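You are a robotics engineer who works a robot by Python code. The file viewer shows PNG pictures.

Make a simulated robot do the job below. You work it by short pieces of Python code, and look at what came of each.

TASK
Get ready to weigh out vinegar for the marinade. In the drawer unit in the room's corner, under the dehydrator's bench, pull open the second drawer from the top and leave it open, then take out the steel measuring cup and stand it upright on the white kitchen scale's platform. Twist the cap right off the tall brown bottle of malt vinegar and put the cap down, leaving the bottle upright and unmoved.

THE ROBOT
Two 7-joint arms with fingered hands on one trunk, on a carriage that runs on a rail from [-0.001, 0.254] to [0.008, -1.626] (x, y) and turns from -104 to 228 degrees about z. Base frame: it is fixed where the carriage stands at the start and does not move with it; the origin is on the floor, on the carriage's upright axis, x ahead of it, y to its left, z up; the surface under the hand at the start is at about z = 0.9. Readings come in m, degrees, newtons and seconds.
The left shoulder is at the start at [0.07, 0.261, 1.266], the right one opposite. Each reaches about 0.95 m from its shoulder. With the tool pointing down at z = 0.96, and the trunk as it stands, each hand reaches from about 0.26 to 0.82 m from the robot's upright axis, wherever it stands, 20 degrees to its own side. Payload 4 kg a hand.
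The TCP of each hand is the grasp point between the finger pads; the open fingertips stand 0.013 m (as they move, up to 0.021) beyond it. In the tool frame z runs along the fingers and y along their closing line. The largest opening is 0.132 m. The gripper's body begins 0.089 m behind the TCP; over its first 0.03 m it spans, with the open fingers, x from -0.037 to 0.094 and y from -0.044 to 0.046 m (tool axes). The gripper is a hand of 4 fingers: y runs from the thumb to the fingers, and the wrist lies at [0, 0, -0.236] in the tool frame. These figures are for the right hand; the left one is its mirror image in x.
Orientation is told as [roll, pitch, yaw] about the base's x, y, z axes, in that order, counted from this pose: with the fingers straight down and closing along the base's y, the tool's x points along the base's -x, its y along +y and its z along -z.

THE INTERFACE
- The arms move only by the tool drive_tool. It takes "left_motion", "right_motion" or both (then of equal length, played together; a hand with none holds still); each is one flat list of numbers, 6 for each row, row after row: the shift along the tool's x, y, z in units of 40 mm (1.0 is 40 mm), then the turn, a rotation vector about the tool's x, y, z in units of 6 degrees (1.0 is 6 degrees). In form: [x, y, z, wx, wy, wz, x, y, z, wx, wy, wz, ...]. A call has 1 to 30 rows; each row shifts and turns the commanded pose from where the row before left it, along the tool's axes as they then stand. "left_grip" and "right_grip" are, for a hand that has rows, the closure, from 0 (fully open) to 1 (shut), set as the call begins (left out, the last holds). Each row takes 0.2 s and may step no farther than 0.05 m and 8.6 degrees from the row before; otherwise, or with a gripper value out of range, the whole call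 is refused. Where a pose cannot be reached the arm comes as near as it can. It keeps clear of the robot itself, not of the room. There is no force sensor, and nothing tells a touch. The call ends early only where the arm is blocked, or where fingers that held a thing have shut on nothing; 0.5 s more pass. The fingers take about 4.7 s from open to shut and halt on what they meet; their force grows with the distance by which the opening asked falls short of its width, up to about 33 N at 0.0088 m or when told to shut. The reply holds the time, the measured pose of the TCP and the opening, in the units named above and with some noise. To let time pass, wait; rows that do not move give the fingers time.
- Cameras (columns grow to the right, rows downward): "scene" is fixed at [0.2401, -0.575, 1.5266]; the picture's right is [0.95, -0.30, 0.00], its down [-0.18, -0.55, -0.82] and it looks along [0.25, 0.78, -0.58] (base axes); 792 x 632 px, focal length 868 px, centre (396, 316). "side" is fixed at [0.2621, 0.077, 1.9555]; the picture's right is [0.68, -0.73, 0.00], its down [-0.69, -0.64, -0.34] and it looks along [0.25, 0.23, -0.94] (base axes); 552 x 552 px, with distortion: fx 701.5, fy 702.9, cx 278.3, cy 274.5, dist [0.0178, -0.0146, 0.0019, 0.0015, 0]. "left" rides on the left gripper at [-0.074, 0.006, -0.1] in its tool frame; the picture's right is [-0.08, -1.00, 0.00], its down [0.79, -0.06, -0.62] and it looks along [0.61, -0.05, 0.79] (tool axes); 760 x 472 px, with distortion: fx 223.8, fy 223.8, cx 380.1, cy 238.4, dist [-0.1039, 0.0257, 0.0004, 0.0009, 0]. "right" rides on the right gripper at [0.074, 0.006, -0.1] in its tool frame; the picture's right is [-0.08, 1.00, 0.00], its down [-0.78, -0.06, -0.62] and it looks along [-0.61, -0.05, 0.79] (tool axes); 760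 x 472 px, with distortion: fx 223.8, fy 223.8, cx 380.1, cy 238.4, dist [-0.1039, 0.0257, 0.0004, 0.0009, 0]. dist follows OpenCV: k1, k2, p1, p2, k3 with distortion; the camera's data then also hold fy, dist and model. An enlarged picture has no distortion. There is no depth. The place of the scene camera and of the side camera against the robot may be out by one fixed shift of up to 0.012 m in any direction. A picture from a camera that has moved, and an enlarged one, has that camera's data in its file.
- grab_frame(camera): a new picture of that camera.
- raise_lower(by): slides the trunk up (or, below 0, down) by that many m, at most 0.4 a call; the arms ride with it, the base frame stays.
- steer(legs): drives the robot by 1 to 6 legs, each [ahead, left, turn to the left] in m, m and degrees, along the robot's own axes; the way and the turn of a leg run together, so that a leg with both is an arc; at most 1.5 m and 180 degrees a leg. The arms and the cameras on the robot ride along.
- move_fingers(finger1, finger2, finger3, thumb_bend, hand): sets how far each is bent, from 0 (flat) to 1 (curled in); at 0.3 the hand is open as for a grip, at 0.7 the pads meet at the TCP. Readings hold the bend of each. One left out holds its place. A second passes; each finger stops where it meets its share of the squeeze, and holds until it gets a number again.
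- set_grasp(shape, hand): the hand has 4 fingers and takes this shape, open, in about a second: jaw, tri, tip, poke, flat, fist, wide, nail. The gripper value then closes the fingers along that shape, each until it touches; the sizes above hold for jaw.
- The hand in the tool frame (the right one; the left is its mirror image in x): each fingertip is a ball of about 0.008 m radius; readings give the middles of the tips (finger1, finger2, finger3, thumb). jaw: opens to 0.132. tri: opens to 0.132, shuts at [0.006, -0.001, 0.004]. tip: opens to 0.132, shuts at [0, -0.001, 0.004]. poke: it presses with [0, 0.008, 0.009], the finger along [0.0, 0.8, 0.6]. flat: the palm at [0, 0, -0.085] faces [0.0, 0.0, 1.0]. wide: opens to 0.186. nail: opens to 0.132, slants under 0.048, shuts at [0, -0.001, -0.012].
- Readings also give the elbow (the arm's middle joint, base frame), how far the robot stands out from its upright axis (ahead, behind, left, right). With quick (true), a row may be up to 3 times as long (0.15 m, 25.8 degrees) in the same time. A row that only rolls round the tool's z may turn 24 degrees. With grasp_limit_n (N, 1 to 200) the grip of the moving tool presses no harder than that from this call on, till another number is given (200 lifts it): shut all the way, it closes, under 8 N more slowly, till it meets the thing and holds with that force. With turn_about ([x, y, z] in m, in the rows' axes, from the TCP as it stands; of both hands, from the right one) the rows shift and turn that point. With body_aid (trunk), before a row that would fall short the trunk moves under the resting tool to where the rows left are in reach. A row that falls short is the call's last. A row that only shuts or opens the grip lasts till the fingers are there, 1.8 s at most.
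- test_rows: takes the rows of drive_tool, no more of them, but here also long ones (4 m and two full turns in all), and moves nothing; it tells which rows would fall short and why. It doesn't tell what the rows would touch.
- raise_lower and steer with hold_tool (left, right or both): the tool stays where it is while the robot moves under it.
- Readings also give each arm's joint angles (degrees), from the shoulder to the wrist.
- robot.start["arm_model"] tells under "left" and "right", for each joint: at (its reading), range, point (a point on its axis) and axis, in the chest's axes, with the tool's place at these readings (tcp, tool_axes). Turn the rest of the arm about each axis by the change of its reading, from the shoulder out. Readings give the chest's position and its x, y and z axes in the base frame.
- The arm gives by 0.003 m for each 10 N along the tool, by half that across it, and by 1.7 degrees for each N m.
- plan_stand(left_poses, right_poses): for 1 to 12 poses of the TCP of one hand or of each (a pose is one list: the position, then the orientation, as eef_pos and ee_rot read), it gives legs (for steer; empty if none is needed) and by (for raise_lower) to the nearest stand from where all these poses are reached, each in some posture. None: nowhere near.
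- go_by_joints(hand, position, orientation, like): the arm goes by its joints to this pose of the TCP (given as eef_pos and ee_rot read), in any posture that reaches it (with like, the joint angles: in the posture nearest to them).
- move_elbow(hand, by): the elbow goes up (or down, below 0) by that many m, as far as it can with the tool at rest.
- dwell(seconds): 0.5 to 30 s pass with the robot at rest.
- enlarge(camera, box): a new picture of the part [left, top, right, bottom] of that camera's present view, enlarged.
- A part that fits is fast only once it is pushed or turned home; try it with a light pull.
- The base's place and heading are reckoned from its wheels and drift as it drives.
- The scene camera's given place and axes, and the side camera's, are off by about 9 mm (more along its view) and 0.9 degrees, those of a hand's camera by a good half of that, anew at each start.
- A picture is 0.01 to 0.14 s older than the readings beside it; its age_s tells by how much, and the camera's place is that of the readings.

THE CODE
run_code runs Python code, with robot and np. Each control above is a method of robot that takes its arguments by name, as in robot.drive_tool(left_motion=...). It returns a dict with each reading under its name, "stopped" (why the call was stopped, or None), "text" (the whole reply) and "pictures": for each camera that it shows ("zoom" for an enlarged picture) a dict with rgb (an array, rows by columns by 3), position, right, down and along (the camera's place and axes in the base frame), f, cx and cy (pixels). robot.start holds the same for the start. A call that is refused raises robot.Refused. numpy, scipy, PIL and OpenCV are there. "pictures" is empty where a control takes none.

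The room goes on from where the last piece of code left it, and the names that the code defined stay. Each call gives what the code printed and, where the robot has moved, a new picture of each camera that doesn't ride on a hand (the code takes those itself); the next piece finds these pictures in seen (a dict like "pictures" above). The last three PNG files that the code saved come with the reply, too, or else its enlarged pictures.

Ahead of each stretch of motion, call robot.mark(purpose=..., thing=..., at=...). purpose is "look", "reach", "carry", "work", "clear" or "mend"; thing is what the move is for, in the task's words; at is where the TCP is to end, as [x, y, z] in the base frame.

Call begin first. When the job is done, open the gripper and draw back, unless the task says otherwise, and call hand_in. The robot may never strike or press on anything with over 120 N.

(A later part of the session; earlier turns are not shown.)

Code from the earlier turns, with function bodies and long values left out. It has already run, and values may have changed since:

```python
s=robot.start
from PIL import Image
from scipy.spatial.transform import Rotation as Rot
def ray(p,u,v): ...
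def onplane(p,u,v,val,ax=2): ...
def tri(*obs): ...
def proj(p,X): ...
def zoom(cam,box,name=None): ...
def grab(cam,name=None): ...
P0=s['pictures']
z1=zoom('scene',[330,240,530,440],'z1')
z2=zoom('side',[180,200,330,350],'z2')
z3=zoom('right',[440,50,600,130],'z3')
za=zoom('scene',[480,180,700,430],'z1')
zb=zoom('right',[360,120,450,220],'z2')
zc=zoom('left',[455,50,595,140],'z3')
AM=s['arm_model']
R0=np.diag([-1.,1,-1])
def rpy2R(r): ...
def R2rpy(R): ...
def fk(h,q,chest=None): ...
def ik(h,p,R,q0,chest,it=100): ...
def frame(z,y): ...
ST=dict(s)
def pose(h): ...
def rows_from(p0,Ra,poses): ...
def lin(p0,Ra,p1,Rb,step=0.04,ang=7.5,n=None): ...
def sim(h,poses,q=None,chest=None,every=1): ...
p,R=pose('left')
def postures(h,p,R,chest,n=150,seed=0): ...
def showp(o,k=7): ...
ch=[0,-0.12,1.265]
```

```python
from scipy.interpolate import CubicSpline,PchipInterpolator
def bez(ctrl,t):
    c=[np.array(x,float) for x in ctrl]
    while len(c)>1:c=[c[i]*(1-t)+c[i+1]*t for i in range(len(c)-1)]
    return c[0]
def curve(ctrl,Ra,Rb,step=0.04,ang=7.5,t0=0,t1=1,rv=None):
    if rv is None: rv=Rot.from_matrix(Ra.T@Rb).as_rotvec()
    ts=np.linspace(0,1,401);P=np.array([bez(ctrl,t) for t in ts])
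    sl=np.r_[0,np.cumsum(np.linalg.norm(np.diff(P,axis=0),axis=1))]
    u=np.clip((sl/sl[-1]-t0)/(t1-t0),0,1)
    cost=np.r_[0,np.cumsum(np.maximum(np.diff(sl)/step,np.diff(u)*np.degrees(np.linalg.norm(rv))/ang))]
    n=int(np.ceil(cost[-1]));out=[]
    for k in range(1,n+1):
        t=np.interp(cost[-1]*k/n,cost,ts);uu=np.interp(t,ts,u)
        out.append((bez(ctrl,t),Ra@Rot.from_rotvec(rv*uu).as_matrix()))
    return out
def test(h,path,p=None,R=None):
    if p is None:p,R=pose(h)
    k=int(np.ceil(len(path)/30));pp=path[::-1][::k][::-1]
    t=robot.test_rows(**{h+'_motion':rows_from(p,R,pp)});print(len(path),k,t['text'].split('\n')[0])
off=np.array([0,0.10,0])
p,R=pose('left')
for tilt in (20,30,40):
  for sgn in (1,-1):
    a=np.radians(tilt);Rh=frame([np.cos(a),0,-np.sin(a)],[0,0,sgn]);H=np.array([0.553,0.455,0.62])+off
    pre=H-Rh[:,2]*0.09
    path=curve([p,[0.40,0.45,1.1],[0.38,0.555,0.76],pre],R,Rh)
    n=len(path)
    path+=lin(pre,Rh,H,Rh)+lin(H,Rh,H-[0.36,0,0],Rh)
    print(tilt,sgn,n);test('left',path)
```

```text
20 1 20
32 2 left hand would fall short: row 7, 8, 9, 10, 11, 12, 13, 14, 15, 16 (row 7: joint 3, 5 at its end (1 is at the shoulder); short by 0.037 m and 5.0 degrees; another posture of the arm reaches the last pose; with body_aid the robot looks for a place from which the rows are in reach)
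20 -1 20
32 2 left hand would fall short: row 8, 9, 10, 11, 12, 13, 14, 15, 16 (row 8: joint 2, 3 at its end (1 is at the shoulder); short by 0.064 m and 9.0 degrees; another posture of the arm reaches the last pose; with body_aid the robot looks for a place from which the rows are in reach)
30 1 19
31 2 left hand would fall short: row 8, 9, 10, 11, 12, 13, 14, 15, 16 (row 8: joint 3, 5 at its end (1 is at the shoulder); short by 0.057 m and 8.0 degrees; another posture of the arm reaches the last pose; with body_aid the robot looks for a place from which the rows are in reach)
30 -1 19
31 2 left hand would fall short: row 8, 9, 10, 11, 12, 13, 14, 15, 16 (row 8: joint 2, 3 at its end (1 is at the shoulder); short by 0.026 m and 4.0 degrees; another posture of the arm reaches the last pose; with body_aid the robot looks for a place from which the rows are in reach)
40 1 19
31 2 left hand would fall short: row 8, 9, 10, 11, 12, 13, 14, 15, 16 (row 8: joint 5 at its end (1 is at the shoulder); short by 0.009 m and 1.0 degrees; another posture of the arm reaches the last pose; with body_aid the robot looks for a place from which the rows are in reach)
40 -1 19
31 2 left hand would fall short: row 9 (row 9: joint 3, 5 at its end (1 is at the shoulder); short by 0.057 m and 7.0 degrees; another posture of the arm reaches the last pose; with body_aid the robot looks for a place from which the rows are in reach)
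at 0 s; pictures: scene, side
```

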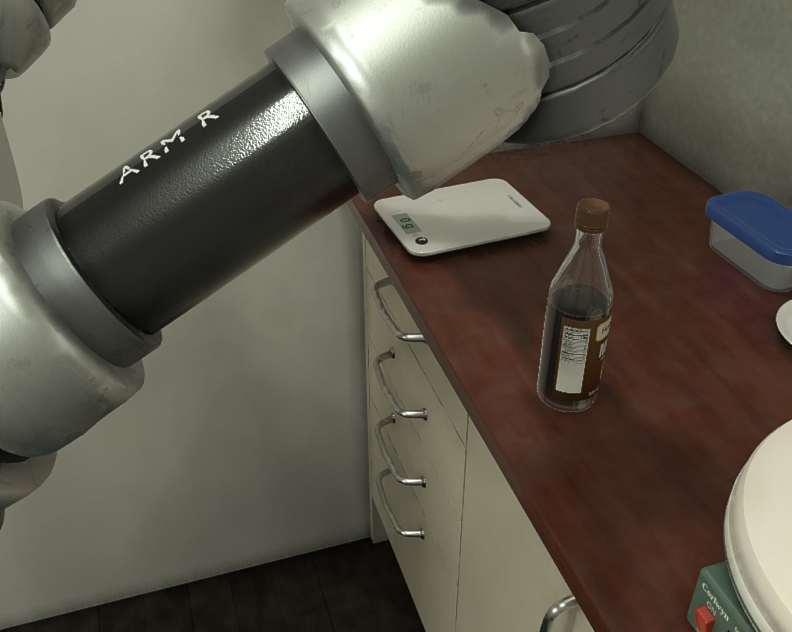

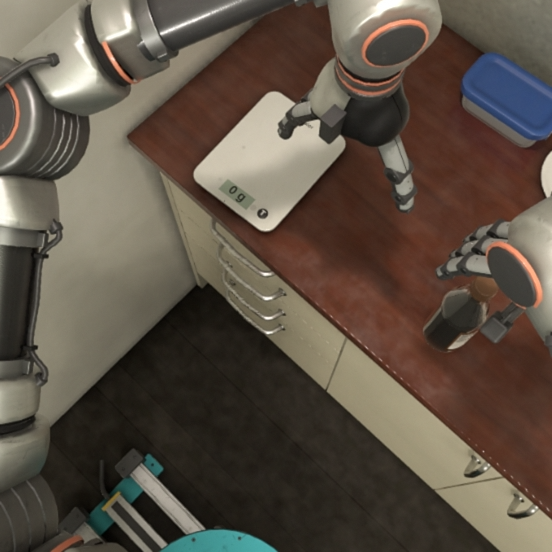

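```python
def boxd(P,lo,hi):
    return np.linalg.norm(np.maximum(np.maximum(np.array(lo)-P,P-np.array(hi)),0),axis=-1)
OBS={'top':([0.54,-1.5,0.85],[1.2,0.7,0.885]),'cab':([0.59,-1.5,0],[1.2,0.7,0.86]),'wall':([-1,0.69,0],[2,1,3]),
 'h1':([0.545,0.37,0.765],[0.6,0.54,0.78]),'h2':([0.545,0.37,0.612],[0.6,0.54,0.628]),'scale':([0.57,0.39,0.88],[0.8,0.58,0.905]),'bottle':([0.612,0.035,0.88],[0.682,0.105,1.13])}
def spheres(h,q,chest,w=0.132):
    t,R,pts,axs=fk(h,q,chest);m=-1 if h=='left' else 1
    w5=pts[4]+axs[4]*((pts[5]-pts[4])@axs[4]);e5=pts[4]+axs[4]*((pts[3]-pts[4])@axs[4])
    S=[]
    def seg(n,a,b,r,k=6):
        for u in np.linspace(0,1,k):S.append((n,a+(b-a)*u,r))
    seg('upper',pts[1],pts[3],0.075);seg('fore',e5,w5,0.06);seg('wrist',w5,pts[5],0.06,3);seg('hand',pts[5],t-R[:,2]*0.125,0.052,4)
    S.append(('cam',t+R@[m*0.074,0.006,-0.1],0.025))
    for x in(-0.023,0.023):
        seg('fing',t+R@[x,0.04,-0.085],t+R@[x,w/2+0.008,0.008],0.013,4)
    seg('thumb',t+R@[0,-0.04,-0.085],t+R@[0,-w/2-0.01,0.008],0.013,4)
    return S,t,R
def clear(h,q,chest,w=0.132,skip=()):
    S,t,R=spheres(h,q,chest,w);best=(9,)
    for n,c,r in S:
        for o,(lo,hi) in OBS.items():
            if o in skip: continue
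            d=boxd(c,lo,hi)-r
            if d<best[0]:best=(round(float(d),3),n,o)
    return best,t,R
def jpath(h,q0,q1,chest,w=0.132,n=11,skip=()):
    for u in np.linspace(0,1,n):
        q=np.array(q0)*(1-u)+np.array(q1)*u;b,t,R=clear(h,q,chest,w,skip);print('   ',round(u,2),t.round(3),R[:,2].round(2),b)
ch=[0,-0.10,1.265];q0=ST['left_joint angles']
a=np.radians(30);Rh=frame([np.cos(a),0,-np.sin(a)],[0,0,-1]);H=np.array([0.553,0.455,0.62]);pre=H-Rh[:,2]*0.13
for seed in ([-10,28,10,70,-80,25,-80],[35,55,-100,55,-105,-35,25],[-5,40,-30,70,30,20,-150]):
    q,e,pts=ik('left',pre,Rh,seed,ch);print(q.round(0),e)
    jpath('left',q0,q,ch)
    sim('left',lin(pre,Rh,H,Rh)+lin(H,Rh,H-[0.38,0,0],Rh),q,ch,every=3)
```

```text
[-21.  20.  22.  72. -71.  26. -95.] 5.063798968125318e-06
    0.0 [0.582 0.161 1.292] [-0. -0. -1.] (0.144, 'thumb', 'bottle')
    0.1 [0.605 0.092 1.236] [-0.02 -0.22 -0.97] (0.084, 'fing', 'bottle')
    0.2 [0.619 0.032 1.19 ] [-0.04 -0.46 -0.89] (0.005, 'fing', 'bottle')
    0.3 [ 0.63  -0.01   1.155] [-0.05 -0.68 -0.73] (-0.013, 'fing', 'bottle')
    0.4 [ 0.647 -0.028  1.123] [ 0.01 -0.84 -0.54] (-0.013, 'fing', 'bottle')
    0.5 [ 0.668 -0.015  1.084] [ 0.14 -0.93 -0.34] (-0.052, 'hand', 'bottle')
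    0.6 [0.686 0.029 1.028] [ 0.34 -0.92 -0.2 ] (-0.013, 'hand', 'bottle')
    0.7 [0.687 0.104 0.951] [ 0.57 -0.81 -0.14] (-0.025, 'fore', 'top')
    0.8 [0.655 0.206 0.856] [ 0.78 -0.6  -0.19] (-0.052, 'hand', 'top')
    0.9 [0.575 0.326 0.759] [ 0.89 -0.32 -0.33] (-0.013, 'thumb', 'cab')
    1.0 [0.44  0.455 0.685] [ 0.87  0.   -0.5 ] (0.049, 'thumb', 'h1')
0 [0.469 0.455 0.669] [-60.   0.  90.] [-15.  19.  21.  65. -70.  26. -98.] e0.0000 elb [0.01 0.29 0.92] wr [0.26 0.46 0.79]
3 [0.553 0.455 0.62 ] [-60.   0.  90.] [   5.   17.   22.   40.  -67.   30. -115.] e0.0000 elb [0.13 0.28 0.92] wr [0.35 0.46 0.74]
6 [0.439 0.455 0.62 ] [-60.   0.  90.] [ -13.   14.   26.   56.  -65.   32. -113.] e0.0000 elb [0.02 0.27 0.91] wr [0.23 0.46 0.74]
9 [0.325 0.455 0.62 ] [-60.   0.  90.] [ -25.   10.   32.   63.  -61.   39. -118.] e0.0000 elb [-0.06  0.24  0.92] wr [0.12 0.46 0.74]
12 [0.211 0.455 0.62 ] [-60.   0.  90.] [ -34.    7.   38.   63.  -56.   48. -126.] e0.0000 elb [-0.11  0.22  0.95] wr [0.01 0.46 0.74]
13 [0.173 0.455 0.62 ] [-60.   0.  90.] [ -36.    6.   40.   61.  -54.   52. -129.] e0.0000 elb [-0.13  0.22  0.95] wr [-0.03  0.46  0.74]
[ 22.  69. -93.  71. -87. -41.  -3.] 4.4164381491537145e-07
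    0.0 [0.582 0.161 1.292] [-0. -0. -1.] (0.144, 'thumb', 'bottle')
    0.1 [0.635 0.158 1.204] [ 0.07 -0.14 -0.99] (0.065, 'thumb', 'bottle')
    0.2 [0.674 0.164 1.116] [ 0.16 -0.25 -0.96] (0.004, 'thumb', 'bottle')
    0.3 [0.699 0.179 1.03 ] [ 0.26 -0.31 -0.91] (0.037, 'thumb', 'bottle')
    0.4 [0.707 0.205 0.946] [ 0.37 -0.33 -0.87] (0.003, 'fing', 'top')
    0.5 [0.698 0.239 0.869] [ 0.48 -0.31 -0.82] (-0.013, 'fing', 'top')
    0.6 [0.673 0.281 0.802] [ 0.58 -0.26 -0.77] (-0.039, 'hand', 'top')
    0.7 [0.631 0.326 0.747] [ 0.67 -0.19 -0.71] (-0.038, 'hand', 'top')
    0.8 [0.576 0.372 0.708] [ 0.75 -0.12 -0.65] (-0.013, 'thumb', 'cab')
    0.9 [0.511 0.416 0.687] [ 0.81 -0.05 -0.58] (0.007, 'thumb', 'h1')
    1.0 [0.44  0.455 0.685] [ 0.87 -0.   -0.5 ] (0.049, 'thumb', 'h1')
0 [0.469 0.455 0.669] [-60.   0.  90.] [ 24.  65. -93.  65. -89. -39.   1.] e0.0000 elb [0.14 0.49 1.1 ] wr [0.26 0.46 0.79]
3 [0.553 0.455 0.62 ] [-60.   0.  90.] [  32.   49.  -97.   39. -102.  -34.   20.] e0.0000 elb [0.21 0.42 1.04] wr [0.35 0.46 0.74]
6 [0.439 0.455 0.62 ] [-60.   0.  90.] [ 20.  59. -93.  55. -93. -43.   6.] e0.0000 elb [0.14 0.46 1.06] wr [0.23 0.46 0.74]
9 [0.325 0.455 0.62 ] [-60.   0.  90.] [  8.  63. -94.  61. -89. -56.   2.] e0.0000 elb [0.1  0.48 1.07] wr [0.12 0.46 0.74]
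12 [0.211 0.455 0.62 ] [-60.   0.  90.] [ -3.  63. -96.  61. -88. -69.   2.] e0.0000 elb [0.06 0.48 1.07] wr [0.01 0.46 0.74]
13 [0.173 0.455 0.62 ] [-60.   0.  90.] [ -7.  61. -97.  59. -88. -73.   3.] e0.0000 elb [0.04 0.47 1.06] wr [-0.03  0.46  0.74]
[ -28.   35.   -2.   88.   21.    0. -166.] 1.523408735135678e-06
    0.0 [0.582 0.161 1.292] [-0. -0. -1.] (0.144, 'thumb', 'bottle')
    0.1 [0.584 0.076 1.234] [-0.11 -0.34 -0.93] (0.062, 'fing', 'bottle')
    0.2 [0.578 0.008 1.205] [-0.21 -0.65 -0.73] (0.008, 'fing', 'bottle')
    0.3 [ 0.583 -0.03   1.196] [-0.23 -0.87 -0.43] (0.018, 'fing', 'bottle')
    0.4 [ 0.605 -0.031  1.189] [-0.12 -0.99 -0.09] (-0.002, 'fing', 'bottle')
    0.5 [0.641 0.004 1.163] [ 0.11 -0.98  0.17] (-0.028, 'hand', 'bottle')
    0.6 [0.675 0.072 1.104] [ 0.42 -0.86  0.3 ] (-0.013, 'fing', 'bottle')
    0.7 [0.685 0.162 1.011] [ 0.71 -0.66  0.26] (-0.013, 'fore', 'top')
    0.8 [0.652 0.263 0.896] [ 0.9  -0.42  0.07] (-0.049, 'hand', 'top')
    0.9 [0.57  0.364 0.78 ] [ 0.96 -0.19 -0.21] (-0.013, 'thumb', 'top')
    1.0 [0.44  0.455 0.685] [ 0.87  0.   -0.5 ] (0.049, 'thumb', 'h1')
0 [0.469 0.455 0.669] [-60.   0.  90.] [ -21.   35.   -6.   82.   22.    1. -167.] e0.0000 elb [-0.01  0.37  0.97] wr [0.26 0.46 0.79]
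3 [0.553 0.455 0.62 ] [-60.   0.  90.] [  -0.   34.  -22.   58.   28.    9. -168.] e0.0000 elb [0.1  0.36 0.95] wr [0.35 0.46 0.74]
6 [0.439 0.455 0.62 ] [-60.   0.  90.] [ -20.   34.  -10.   72.   25.   10. -170.] e0.0000 elb [-0.01  0.36  0.96] wr [0.23 0.46 0.74]
9 [0.325 0.455 0.62 ] [-60.   0.  90.] [ -36.   32.   -4.   78.   24.   18. -171.] e0.0000 elb [-0.09  0.36  0.99] wr [0.12 0.46 0.74]
12 [0.211 0.455 0.62 ] [-60.   0.  90.] [ -47.   31.   -2.   78.   24.   29. -172.] e0.0000 elb [-0.14  0.35  1.03] wr [0.01 0.46 0.74]
13 [0.173 0.455 0.62 ] [-60.   0.  90.] [ -50.   31.   -3.   76.   24.   34. -172.] e0.0000 elb [-0.16  0.35  1.04] wr [-0.03  0.46  0.74]
at 0 s; pictures: none, as the robot has not moved
```

```python
p,R=pose('left')
def sm(u): u=np.clip(u,0,1);return u
def fpath(fp,fR,step=0.04,ang=7.5):
    ts=np.linspace(0,1,301);P=np.array([fp(t) for t in ts]);Rs=Rot.from_matrix([fR(t) for t in ts])
    da=np.degrees((Rs[:-1].inv()*Rs[1:]).magnitude());ds=np.linalg.norm(np.diff(P,axis=0),axis=1)
    cost=np.r_[0,np.cumsum(np.maximum(ds/step,da/ang)+1e-9)];n=int(np.ceil(cost[-1]))
    tt=np.interp(cost[-1]*np.arange(1,n+1)/n,cost,ts)
    return [(fp(t),fR(t)) for t in tt]
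for tilt in (30,40):
  for sgn in (1,-1):
   for t0 in (0.5,0.7):
    Rh=rpy2R([sgn*(90-tilt),0,-sgn*90]);Ho=H+off;pre=Ho-Rh[:,2]*0.10
    path=fpath(lambda t:bez([p,[0.36,0.45,1.1],[0.30,0.555,0.70],pre],t),lambda t:rpy2R([sgn*(90-tilt)*sm((t-t0)/(1-t0)),0,-sgn*90*sm(t/0.7)]))
    n=len(path)
    print(tilt,sgn,t0,n);test('left',path+[(Ho,Rh),(Ho-[0.36,0,0],Rh)])
```

```text
30 1 0.5 22
24 1 left hand would fall short: row 19 (row 19: joint 5 at its end (1 is at the shoulder); short by 0.021 m and 5.0 degrees; another posture of the arm reaches the last pose; with body_aid the robot looks for a place from which the rows are in reach)
30 1 0.7 24
26 1 left hand would fall short: row 21 (row 21: joint 5 at its end (1 is at the shoulder); short by 0.006 m and 2.0 degrees; another posture of the arm reaches the last pose; with body_aid the robot looks for a place from which the rows are in reach)
30 -1 0.5 22
24 1 left hand would fall short: row 19 (row 19: joint 5 at its end (1 is at the shoulder); short by 0.02 m and 4.0 degrees; another posture of the arm reaches the last pose; with body_aid the robot looks for a place from which the rows are in reach)
30 -1 0.7 24
26 1 left hand would fall short: row 21 (row 21: joint 5 at its end (1 is at the shoulder); short by 0.006 m and 2.0 degrees; another posture of the arm reaches the last pose; with body_aid the robot looks for a place from which the rows are in reach)
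40 1 0.5 21
23 1 every row is in reach
40 1 0.7 23
25 1 every row is in reach
40 -1 0.5 21
23 1 every row is in reach
40 -1 0.7 23
25 1 every row is in reach
at 0 s; pictures: scene, side
```

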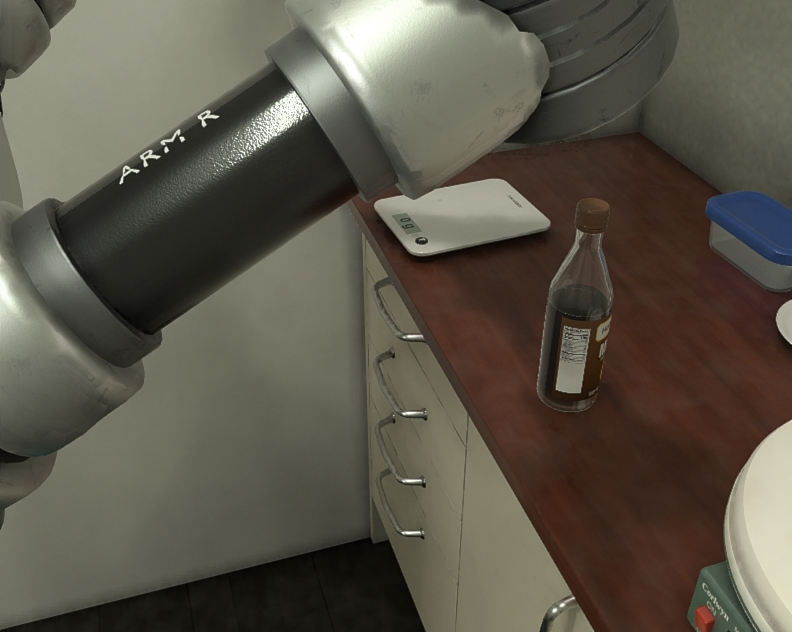

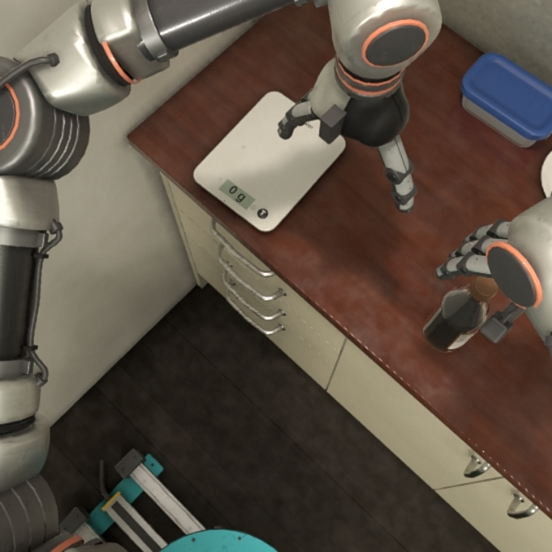

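```python
LM={'T':np.array([0.595,0.42,0.90]),'cap':np.array([0.647,0.07,1.128])}
def zat(cam,X,half,name=None):
    g=grab(cam);u,v=proj(g,X)[0];Hh,W=g['rgb'].shape[:2]
    hw=half*W/Hh
    l=int(np.clip(u-hw,0,W-2*hw));t=int(np.clip(v-half,0,Hh-2*half))
    return zoom(cam,[l,t,int(l+2*hw),int(t+2*half)],name)
def sheet(zs,name,cols=2):
    W=800;Hh=640 if max(z['rgb'].shape[0] for z in zs)>500 else 500
    rows=(len(zs)+cols-1)//cols;im=np.zeros((Hh*rows,W*cols,3),np.uint8)
    for i,z in enumerate(zs):
        a=z['rgb'];im[(i//cols)*Hh:(i//cols)*Hh+a.shape[0],(i%cols)*W:(i%cols)*W+a.shape[1]]=a
    Image.fromarray(im).save(name+'.png')
A0={c:zat(c,[0.66,0.48,0.9],hf,'a_'+c if c!='scene' else None) for c,hf in (('scene',70),('side',85),('left',70),('right',60))}
```

```text
at 0 s; pictures: a_side.png, a_left.png, a_right.png
```

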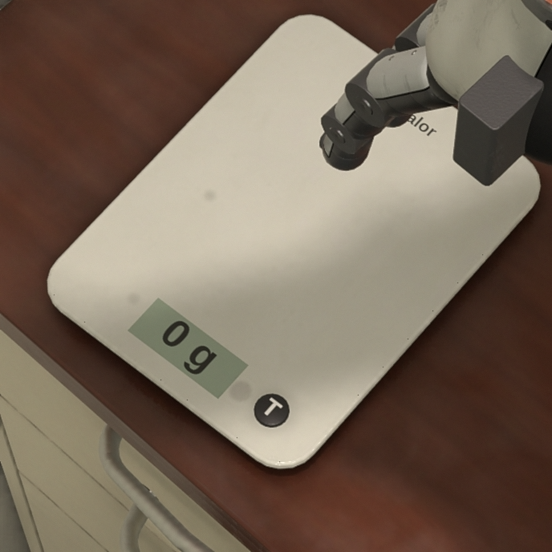

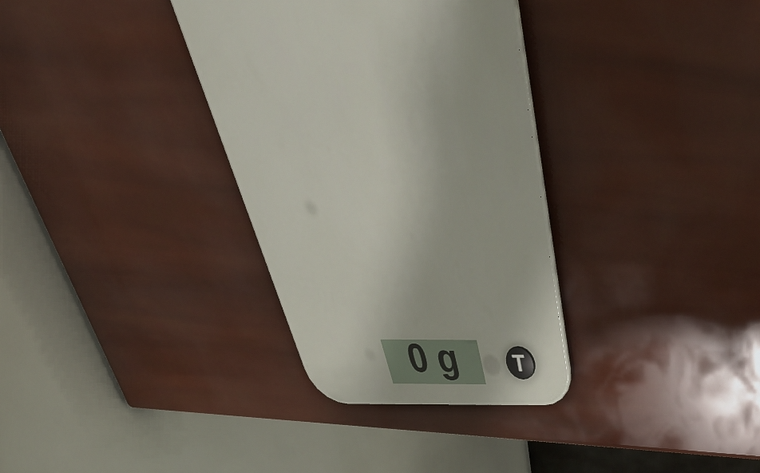

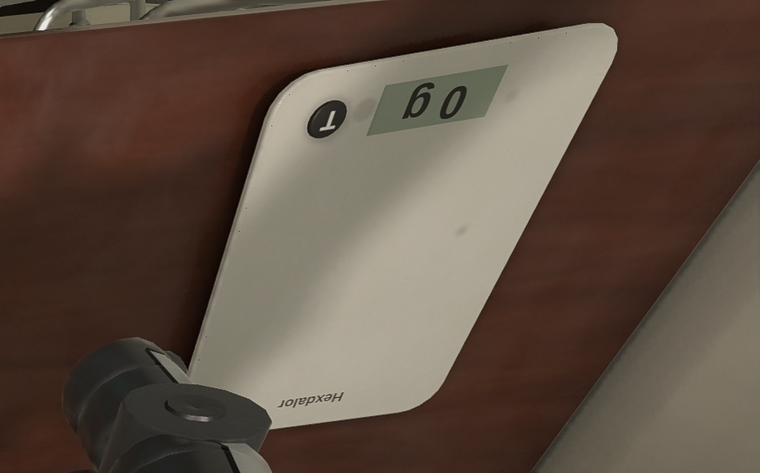

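```python
def upd(r,show=('left','right')):
    global ST
    ST.update({k:v for k,v in r.items() if k!='pictures'})
    print('stopped:',r['stopped'],'clock',r.get('clock'),'chest',r.get('chest position'))
    for h in show:
        print(h,ST[h+'_eef_pos'],ST[h+'_ee_rot'],'w',ST[h+'_gripper_width'],'bend',ST[h+'_bend'],'q',ST[h+'_joint angles'],'elb',ST[h+'_elbow'])
    ex=[k for k in r if k not in s]
    for k in ex: print(k,r[k])
    return r
def drive(h,path,grip=None,p=None,R=None,**kw):
    if p is None:p,R=CMD[h] if CMD.get(h) else pose(h)
    a={h+'_motion':rows_from(p,R,path)}
    if grip is not None:a[h+'_grip']=float(grip)
    r=robot.drive_tool(**a,**kw);upd(r,(h,))
    CMD[h]=path[-1] if r['stopped'] is None else None
    print('err',(pose(h)[0]-path[-1][0]).round(4),np.degrees(Rot.from_matrix(pose(h)[1]@path[-1][1].T).as_rotvec()).round(1))
    return r
CMD={}
robot.mark(purpose='reach',thing='second drawer from the top',at=[0.553,0.455,0.62])
r=upd(robot.steer(legs=[[0,-0.10,0]]));print(r['text'])
```

```text
stopped: None clock 1.8 chest [0.0008, -0.099, 1.2652]
left [0.5832, 0.1621, 1.293] [0.0, 0.0, 0.0] w 0.1318 bend [0.3, 0.3, 0.3, 0.3] q [119.4, 37.8, -96.9, 70.4, -71.6, 108.3, -55.7] elb [0.3444, 0.3633, 1.4141]
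right [0.5752, -0.0664, 1.293] [-0.1, 0.0, -0.2] w 0.1319 bend [0.3, 0.3, 0.3, 0.3] q [116.6, 3.0, -83.6, 73.5, 114.0, -104.1, -14.9] elb [0.4027, -0.3517, 1.434]
clock: 1.8
left_eef_pos: [0.5832, 0.1621, 1.293]
left_ee_rot: [0.0, 0.0, 0.0]
left_gripper_width: 0.1318
left_shape: jaw
left_bend: [0.3, 0.3, 0.3, 0.3]
left_fingertips: [[-0.023, 0.0738, 0.0048], [-0.0011, 0.0747, 0.0047], [0.0225, 0.0733, 0.0053], [-0.0006, -0.0761, 0.0033]]
left_joint angles: [119.4, 37.8, -96.9, 70.4, -71.6, 108.3, -55.7]
left_elbow: [0.3444, 0.3633, 1.4141]
right_eef_pos: [0.5752, -0.0664, 1.293]
right_ee_rot: [-0.1, 0.0, -0.2]
right_gripper_width: 0.1319
right_shape: jaw
right_bend: [0.3, 0.3, 0.3, 0.3]
right_fingertips: [[0.0231, 0.0738, 0.0047], [0.0, 0.0737, 0.006], [-0.0227, 0.0734, 0.0048], [-0.0001, -0.075, 0.0036]]
right_joint angles: [116.6, 3.0, -83.6, 73.5, 114.0, -104.1, -14.9]
right_elbow: [0.4027, -0.3517, 1.434]
trunk travel left (down, up): [-0.743, 0.197]
robot x, y, heading: [0.0041, -0.0947, 0.0]
stands out: [0.682, 0.219, 0.564, 1.738]
chest position: [0.0008, -0.099, 1.2652]
chest axes: [[1.0, -0.0011, 0.0001], [0.0011, 1.0, -0.0005], [-0.0001, 0.0005, 1.0]]
at 2 s; pictures: scene, side
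```

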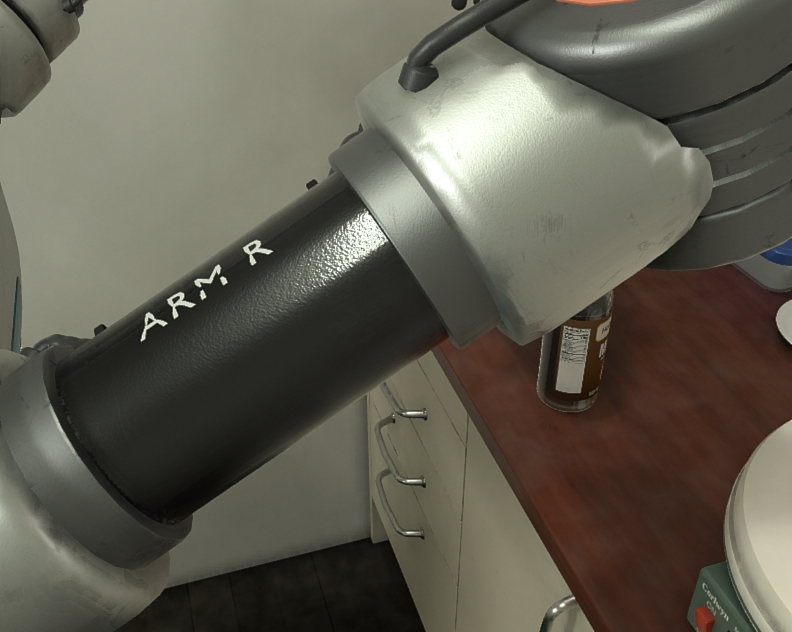

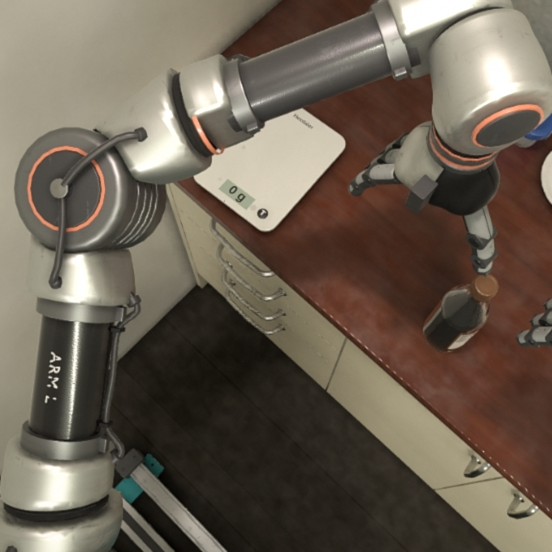

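```python
B0={'scene':za,'right':zb,'left':zc}
B1={c:zat(c,[0.647,0.07,1.04],hf,'b_'+c) for c,hf in (('side',50),('left',45),('right',45))}
A1={c:zat(c,[0.66,0.48,0.9],hf) for c,hf in (('side',85),('left',70),('right',60))}
p,R=pose('left')
tilt=40;Rh=rpy2R([90-tilt,0,-90]);pre=H-Rh[:,2]*0.075;t0=0.55
path=fpath(lambda t:bez([p,[0.36,0.35,1.1],[0.32,0.455,0.72],pre],t),lambda t:rpy2R([(90-tilt)*sm((t-t0)/(1-t0)),0,-90*sm(t/0.7)]))
test('left',path+[(H,Rh),(H-[0.36,0,0],Rh)])
q=ST['left_joint angles'];ch=ST['chest position']
for pp,RR in path:
    q,e,pts=ik('left',pp,RR,q,ch);print(pp.round(3),q.round(0),round(e,4),pts[3].round(2),clear('left',q,ch,0.09)[0])
```

```text
23 1 every row is in reach
[0.559 0.183 1.27 ] [119.  44. -96.  79. -72. 107. -58.] 0.0 [0.33 0.4  1.4 ] (0.133, 'thumb', 'bottle')
[0.535 0.204 1.246] [117.  50. -96.  86. -73. 106. -62.] 0.0 [0.31 0.43 1.38] (0.132, 'thumb', 'bottle')
[0.513 0.224 1.22 ] [116.  55. -96.  93. -74. 104. -66.] 0.0 [0.29 0.45 1.37] (0.141, 'thumb', 'bottle')
[0.493 0.243 1.192] [114.  60. -97.  98. -76. 103. -71.] 0.0 [0.26 0.47 1.35] (0.134, 'fore', 'wall')
[0.474 0.262 1.163] [113.  66. -98. 103. -78. 101. -77.] 0.0 [0.24 0.49 1.33] (0.117, 'fore', 'wall')
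[0.457 0.281 1.132] [111.  71. -98. 107. -80.  98. -83.] 0.0 [0.22 0.5  1.31] (0.102, 'fore', 'wall')
[0.441 0.298 1.101] [ 108.   75. -100.  110.  -83.   96.  -91.] 0.0 [0.19 0.51 1.3 ] (0.09, 'fore', 'wall')
[0.427 0.316 1.068] [ 106.   79. -101.  112.  -86.   93.  -98.] 0.0 [0.17 0.52 1.29] (0.081, 'fore', 'wall')
[0.414 0.332 1.034] [ 103.   83. -103.  114.  -89.   89. -106.] 0.0 [0.15 0.53 1.28] (0.075, 'fore', 'wall')
[0.404 0.349 1.   ] [ 100.   86. -106.  114.  -91.   85. -114.] 0.0 [0.13 0.53 1.27] (0.071, 'fore', 'wall')
[0.396 0.364 0.964] [  97.   88. -108.  113.  -94.   80. -123.] 0.0 [0.12 0.53 1.26] (0.068, 'fore', 'wall')
[0.39  0.379 0.928] [  94.   88. -111.  111.  -96.   74. -131.] 0.0 [0.11 0.53 1.26] (0.067, 'fore', 'wall')
[0.387 0.393 0.891] [  91.   88. -114.  107.  -97.   68. -140.] 0.0 [0.11 0.53 1.25] (0.067, 'fore', 'wall')
[0.386 0.404 0.86 ] [  89.   89. -116.  107. -102.   60. -144.] 0.0 [0.11 0.53 1.25] (0.066, 'fore', 'wall')
[0.388 0.414 0.83 ] [  86.   89. -119.  106. -106.   50. -148.] 0.0 [0.1  0.53 1.25] (0.066, 'fore', 'wall')
[0.392 0.423 0.802] [  83.   89. -122.  104. -109.   39. -153.] 0.0 [0.1  0.53 1.24] (0.066, 'fore', 'wall')
[0.401 0.433 0.77 ] [  79.   86. -125.   99. -114.   27. -151.] 0.0001 [0.12 0.53 1.24] (0.068, 'fore', 'wall')
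[0.416 0.443 0.735] [  71.   81. -122.   96. -135.   17. -129.] 0.0 [0.14 0.53 1.22] (0.067, 'fing', 'h1')
[0.437 0.449 0.705] [  46.   78.  -97.   93. -164.   15. -104.] 0.0001 [0.15 0.52 1.19] (0.057, 'fing', 'h1')
[0.463 0.454 0.683] [   6.   71.  -49.   85. -164.   10. -118.] 0.0001 [0.11 0.51 1.12] (0.051, 'fing', 'h1')
[0.496 0.455 0.668] [  -1.   62.  -34.   76. -164.    3. -129.] 0.0001 [0.09 0.48 1.07] (0.041, 'fing', 'cab')
at 2 s; pictures: scene, side, b_side.png, b_left.png, b_right.png
```

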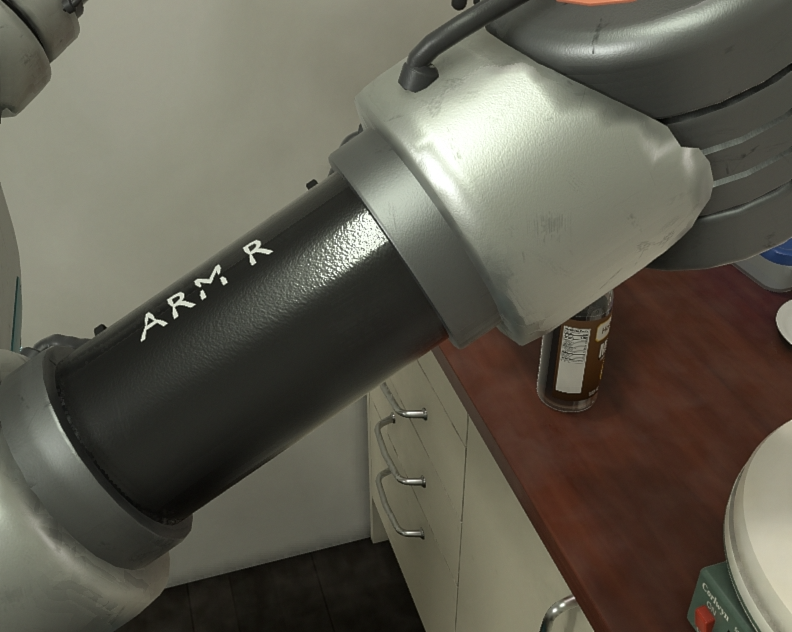

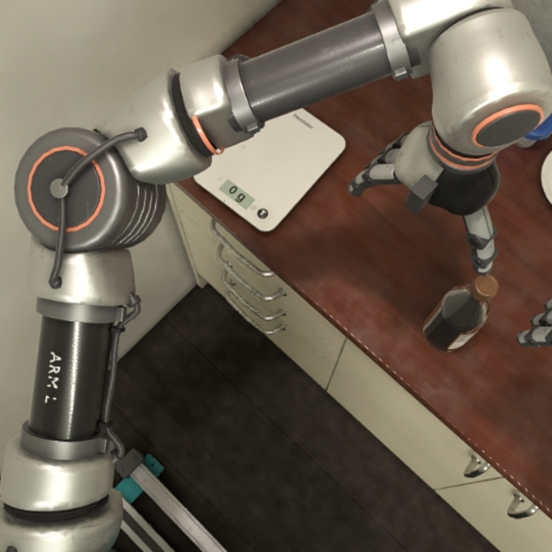

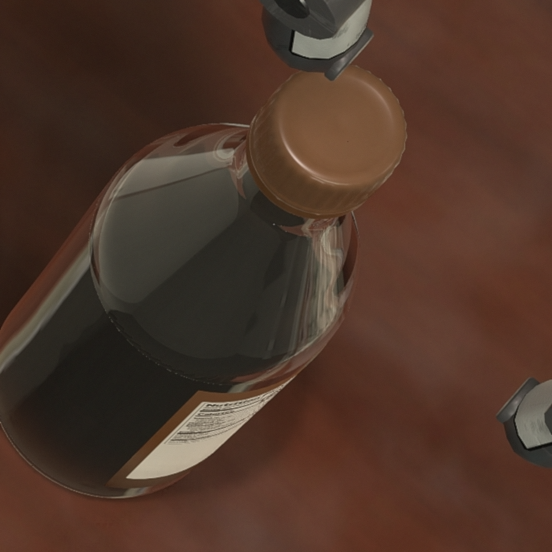

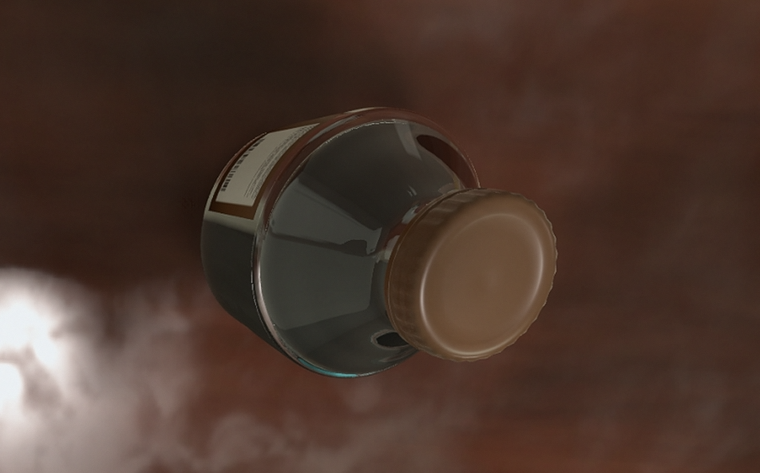

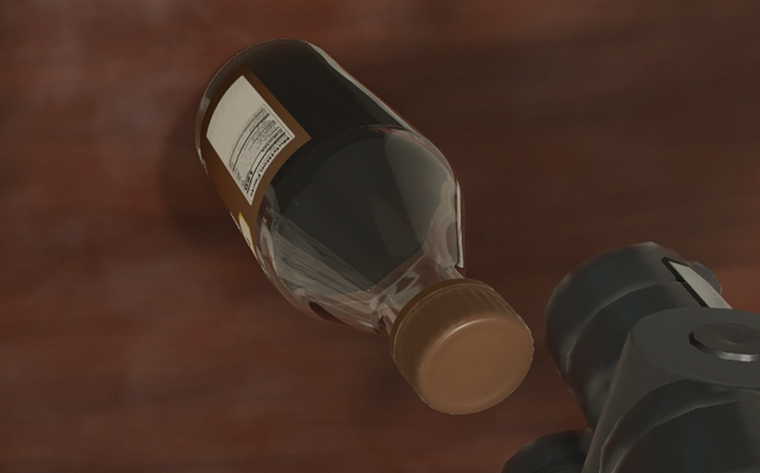

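```python
print('corner',onplane(A0['left'],131,406,0.88))
robot.mark(purpose='reach',thing='second drawer from the top',at=[0.553,0.455,0.62])
r=drive('left',path[:17],grip=0.66)
g1=grab('left','l')
C1=zat('left',H,75,'z1')
print(proj(g1,[H,[0.592,0.3745,0.6225],[0.592,0.536,0.6235]]),proj(C1,[H,[0.592,0.3745,0.6225],[0.592,0.536,0.6235]]))
```

```text
corner [0.5393 0.702  0.88  ]
stopped: None clock 5.8 chest [0.0001, -0.0996, 1.2668]
left [0.4009, 0.4322, 0.7701] [20.5, -0.1, -90.0] w 0.0441 bend [0.57, 0.57, 0.57, 0.56] q [75.2, 86.3, -120.6, 99.4, -114.1, 26.6, -151.1] elb [0.1163, 0.5296, 1.2371]
left joints allow a turn about the tool's z of [20.0, -320.0]
err [ 0.0003 -0.0009  0.0005] [-0.1 -0.1  0. ]
[[309.3712 153.8491]
 [274.4707  81.7929]
 [292.3739 202.5535]] [[404.0659 257.8849]
 [288.6762  28.5915]
 [356.7503 399.0493]]
at 6 s; pictures: scene, side, l.png, z1.png
```

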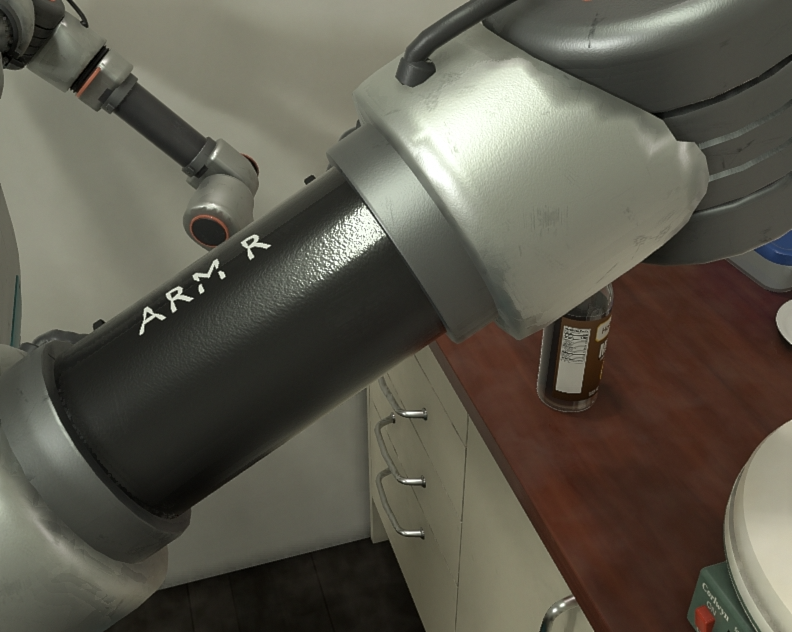

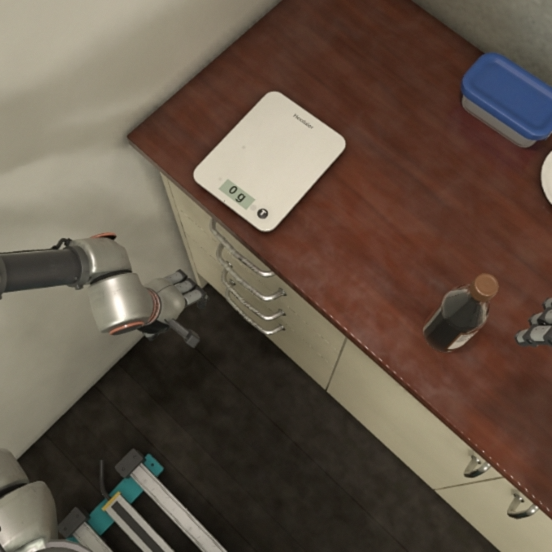

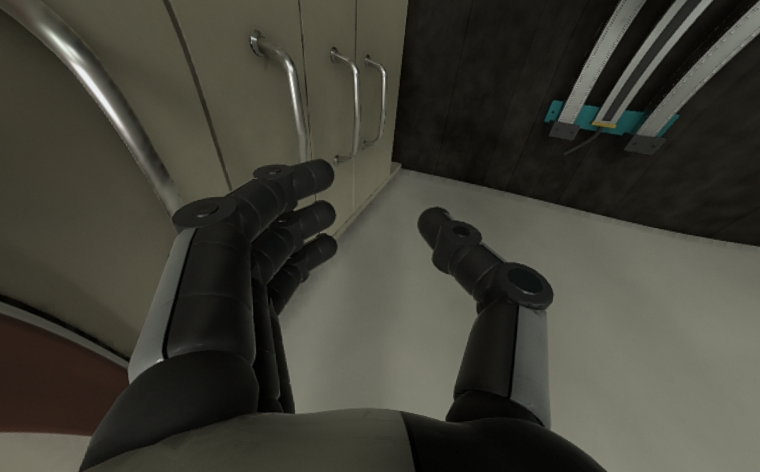

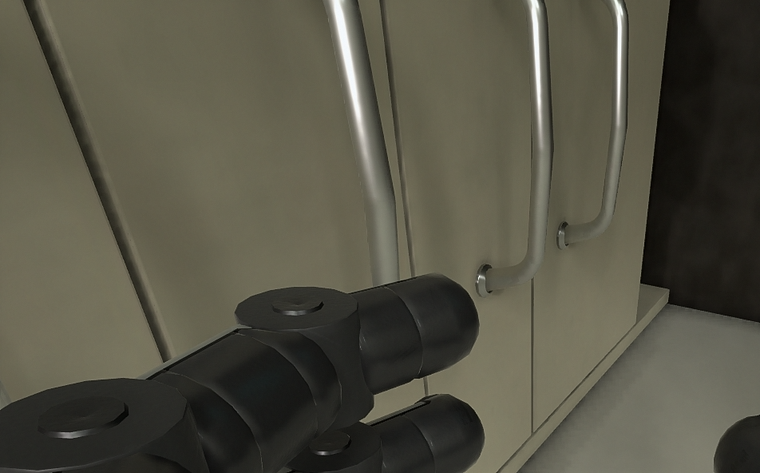

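```python
C2=zoom('left',[220,20,420,144],'z1')
sheet([A0['scene'],A1['left']],'z2',1)
Image.fromarray(A1['right']['rgb']).save('z3.png')
print(ST['left_fingertips'])
```

```text
[[-0.0229, 0.0297, 0.0048], [0.0003, 0.03, 0.005], [0.0234, 0.0306, 0.005], [0.0001, -0.0316, 0.0031]]
at 6 s; pictures: z1.png, z2.png, z3.png
```

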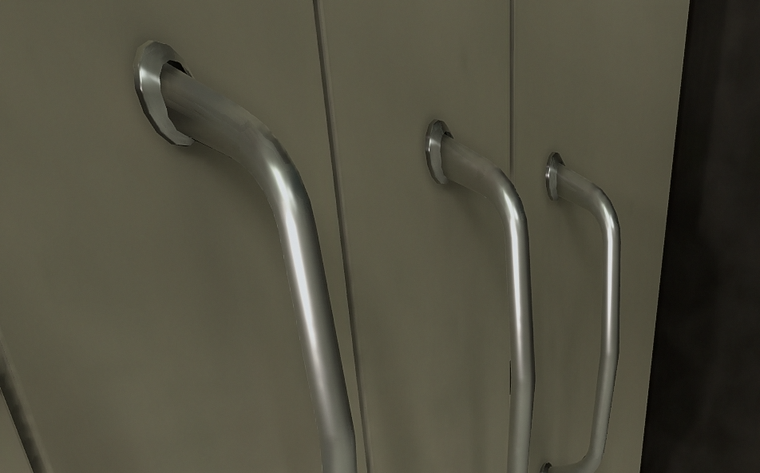

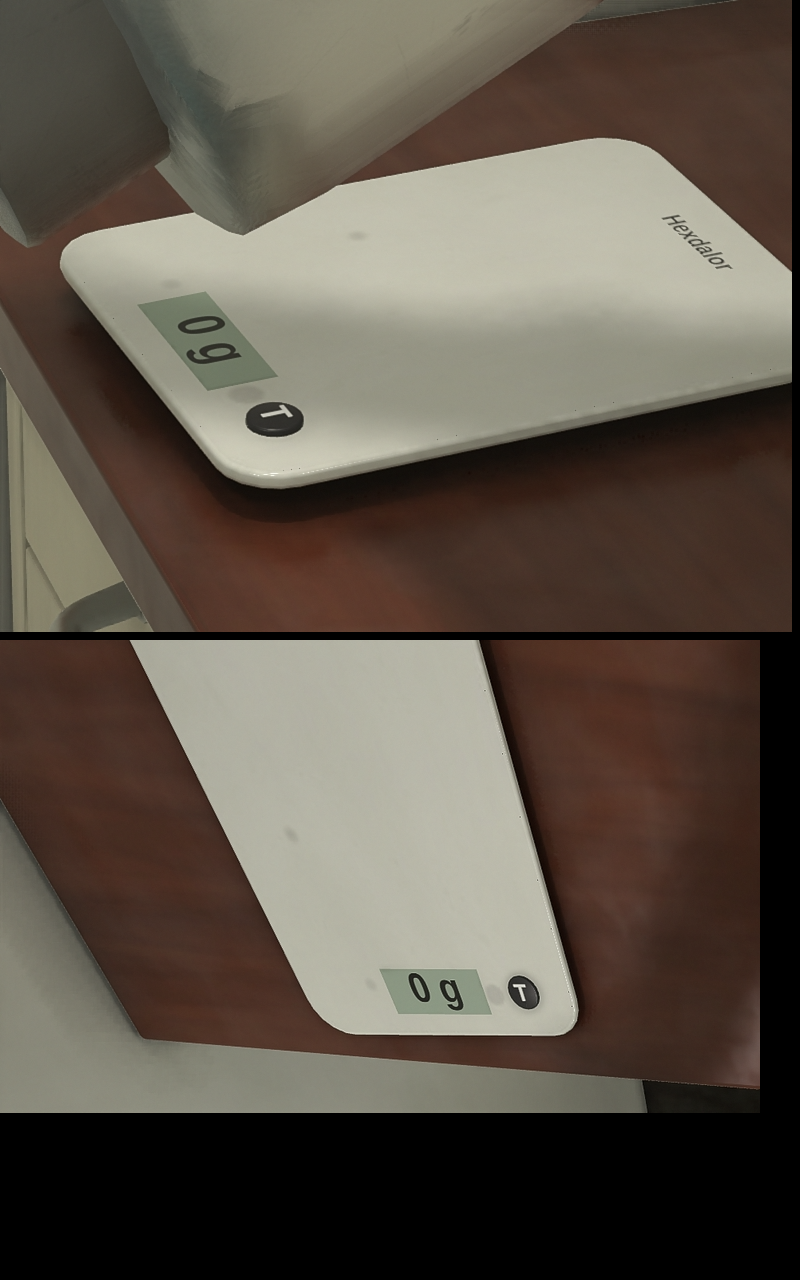

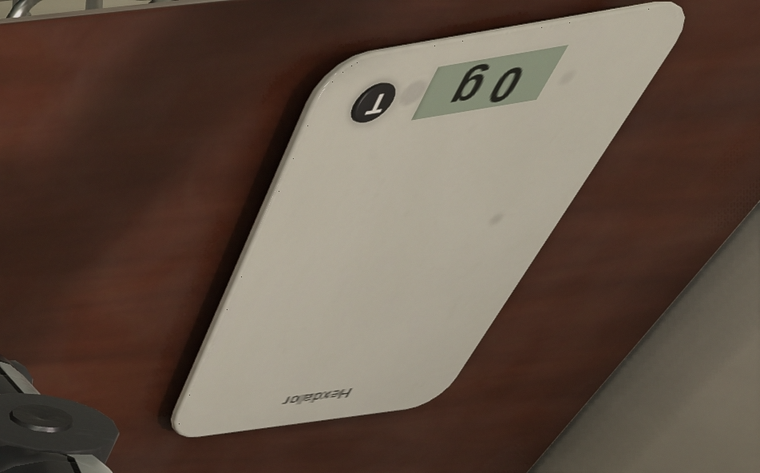

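```python
from scipy.optimize import least_squares
OB=[]
def add(cam,pic,**f):
    for k,v in f.items():OB.append((cam,pic,k,v))
add('side',A0['side'],d1=(128,331),d2=(218,398),d3=(248,366),d4=(158,298),spot=(209,196))
add('left',A0['left'],d1=(393,383),d2=(486,384),d3=(477,340),d4=(381,340),spot=(311,208),corner=(131,406))
add('right',A0['right'],d1=(508,65),d2=(385,85),d3=(367,135),d4=(485,117),spot=(461,231),Hx=(340,397))
add('scene',A0['scene'],d1=(137,305),d2=(205,390),d3=(278,376),d4=(206,292),spot=(357,236),Hx=(672,220))
add('left',A1['left'],d1=(398,374),d2=(492,375),d3=(478,329),d4=(380,329),spot=(291,195),corner=(143,398))
add('right',A1['right'],d1=(568,45),d2=(439,67),d3=(412,120),d4=(536,100),spot=(496,219),Hx=(348,393))
add('scene',B0['scene'],cap=(404,66));add('right',B0['right'],cap=(405,383));add('left',B0['left'],cap=(580,290))
add('side',B1['side'],cap=(342,126));add('left',B1['left'],cap=(485,277));add('right',B1['right'],cap=(473,365))
add('scene',z1,h2n=(381,550),h2f=(280,355),h3f=(281,562));add('side',z2,h2n=(379,337),h3n=(377,412),h4n=(375,467),h3f=(182,235),h4f=(193,301),h2f=(166,152))
add('left',C2,h2n=(166,93),h3n=(439,152),h4n=(554,176));add('left',C1,h3f=(483,280),h4f=(562,236))
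add('scene',P0['scene'],h3n=(424,482),h4n=(423,534));add('side',P0['side'],corner=(127.5,136.5))
CAMS=['scene','side','left','right'];CAL={c:np.zeros(6) for c in CAMS}
def cor(cam,pic,d=None):
    d=CAL[cam] if d is None else d
    M=np.stack([pic['right'],pic['down'],pic['along']],1);M2=M@Rot.from_rotvec(d[3:]).as_matrix()
    o=dict(pic);o['position']=pic['position']+M@d[:3];o['right'],o['down'],o['along']=M2.T;return o
def bundle(verbose=True):
    global PT
    names=sorted({o[2] for o in OB});X0=[tri(*[(o[1],*o[3]) for o in OB if o[2]==n])[0] for n in names]
    pre=[]
    for cam,pic,k,uv in OB:
        M=np.stack([pic['right'],pic['down'],pic['along']],1);o,d=ray(pic,*uv);pre.append((CAMS.index(cam),names.index(k),M,o,np.linalg.solve(M,d),pic['f']))
    def res(x):
        out=[];Rs=[Rot.from_rotvec(x[6*i+3:6*i+6]).as_matrix() for i in range(4)]
        for ci,ni,M,o,dc,f in pre:
            X=x[24+3*ni:27+3*ni];v=(M@Rs[ci]).T@(X-o-M@x[6*ci:6*ci+3]);L=np.linalg.norm(v)
            sg=np.hypot(1.5/f,(0.001/L if ci>1 else 0));out+=list((v/L-dc)/sg)
        for i in range(4):
            out+=list(x[6*i:6*i+3]/(0.010 if i<2 else 0.0035))+list(x[6*i+3:6*i+6]/np.radians(0.6 if i<2 else 0.35))
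        return np.array(out)
    r=least_squares(res,np.r_[np.zeros(24),np.ravel(X0)],loss='soft_l1',f_scale=2)
    cov=np.linalg.inv(r.jac.T@r.jac);sd=np.sqrt(np.diag(cov))
    for i,c in enumerate(CAMS):CAL[c]=r.x[6*i:6*i+6];print(c,CAL[c][:3],np.degrees(CAL[c][3:]))
    PT={n:r.x[24+3*i:27+3*i] for i,n in enumerate(names)}
    for i,n in enumerate(names):print(n,PT[n],sd[24+3*i:27+3*i])
    e=np.linalg.norm(res(r.x)[:3*len(OB)].reshape(-1,3),axis=1);print('rms',np.sqrt((e**2).mean()),[(o[0],o[2],round(x,1)) for o,x in zip(OB,e) if x>2])
bundle()
print('mid',tri((cor('scene',z1),251,472),(cor('side',z2),215,290),(cor('left',C2),338,440),(cor('left',C1),380,215)))
```

```text
scene [0.0018 0.0002 0.0005] [ 0.0088 -0.2228  0.0914]
side [ 0.0015 -0.0008 -0.0068] [-0.9193  0.2516 -0.2476]
left [0.0012 0.0021 0.0065] [-0.0321 -0.1001  0.1694]
right [-0.0011 -0.0014 -0.0027] [ 0.1337 -0.1286  0.4551]
Hx [0.7579 0.493  0.9135] [0.004  0.006  0.0056]
cap [0.641  0.0684 1.1329] [0.002  0.0021 0.0031]
corner [0.5389 0.6829 0.8955] [0.0025 0.005  0.0067]
d1 [0.5697 0.4908 0.9142] [0.0018 0.002  0.0039]
d2 [0.5736 0.4313 0.9147] [0.0018 0.0018 0.0038]
d3 [0.5976 0.4325 0.9147] [0.0018 0.0018 0.0038]
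d4 [0.5936 0.4925 0.9141] [0.0019 0.002  0.0039]
h2f [0.5748 0.5035 0.6519] [0.0018 0.0019 0.0049]
h2n [0.5766 0.3468 0.6499] [0.0017 0.0017 0.0042]
h3f [0.577  0.5071 0.5047] [0.0021 0.0021 0.0058]
h3n [0.5769 0.3466 0.5045] [0.0022 0.002  0.0057]
h4f [0.5769 0.5074 0.3805] [0.0038 0.0035 0.0121]
h4n [0.5766 0.3462 0.3804] [0.0026 0.0024 0.0069]
spot [0.6539 0.5148 0.9134] [0.0021 0.002  0.0041]
rms 0.4938053937616479 []
mid (array([0.5383, 0.4311, 0.6439]), [0.0028, 0.0012, 0.0019, 0.0037])
at 6 s; pictures: none, as the robot has not moved
```

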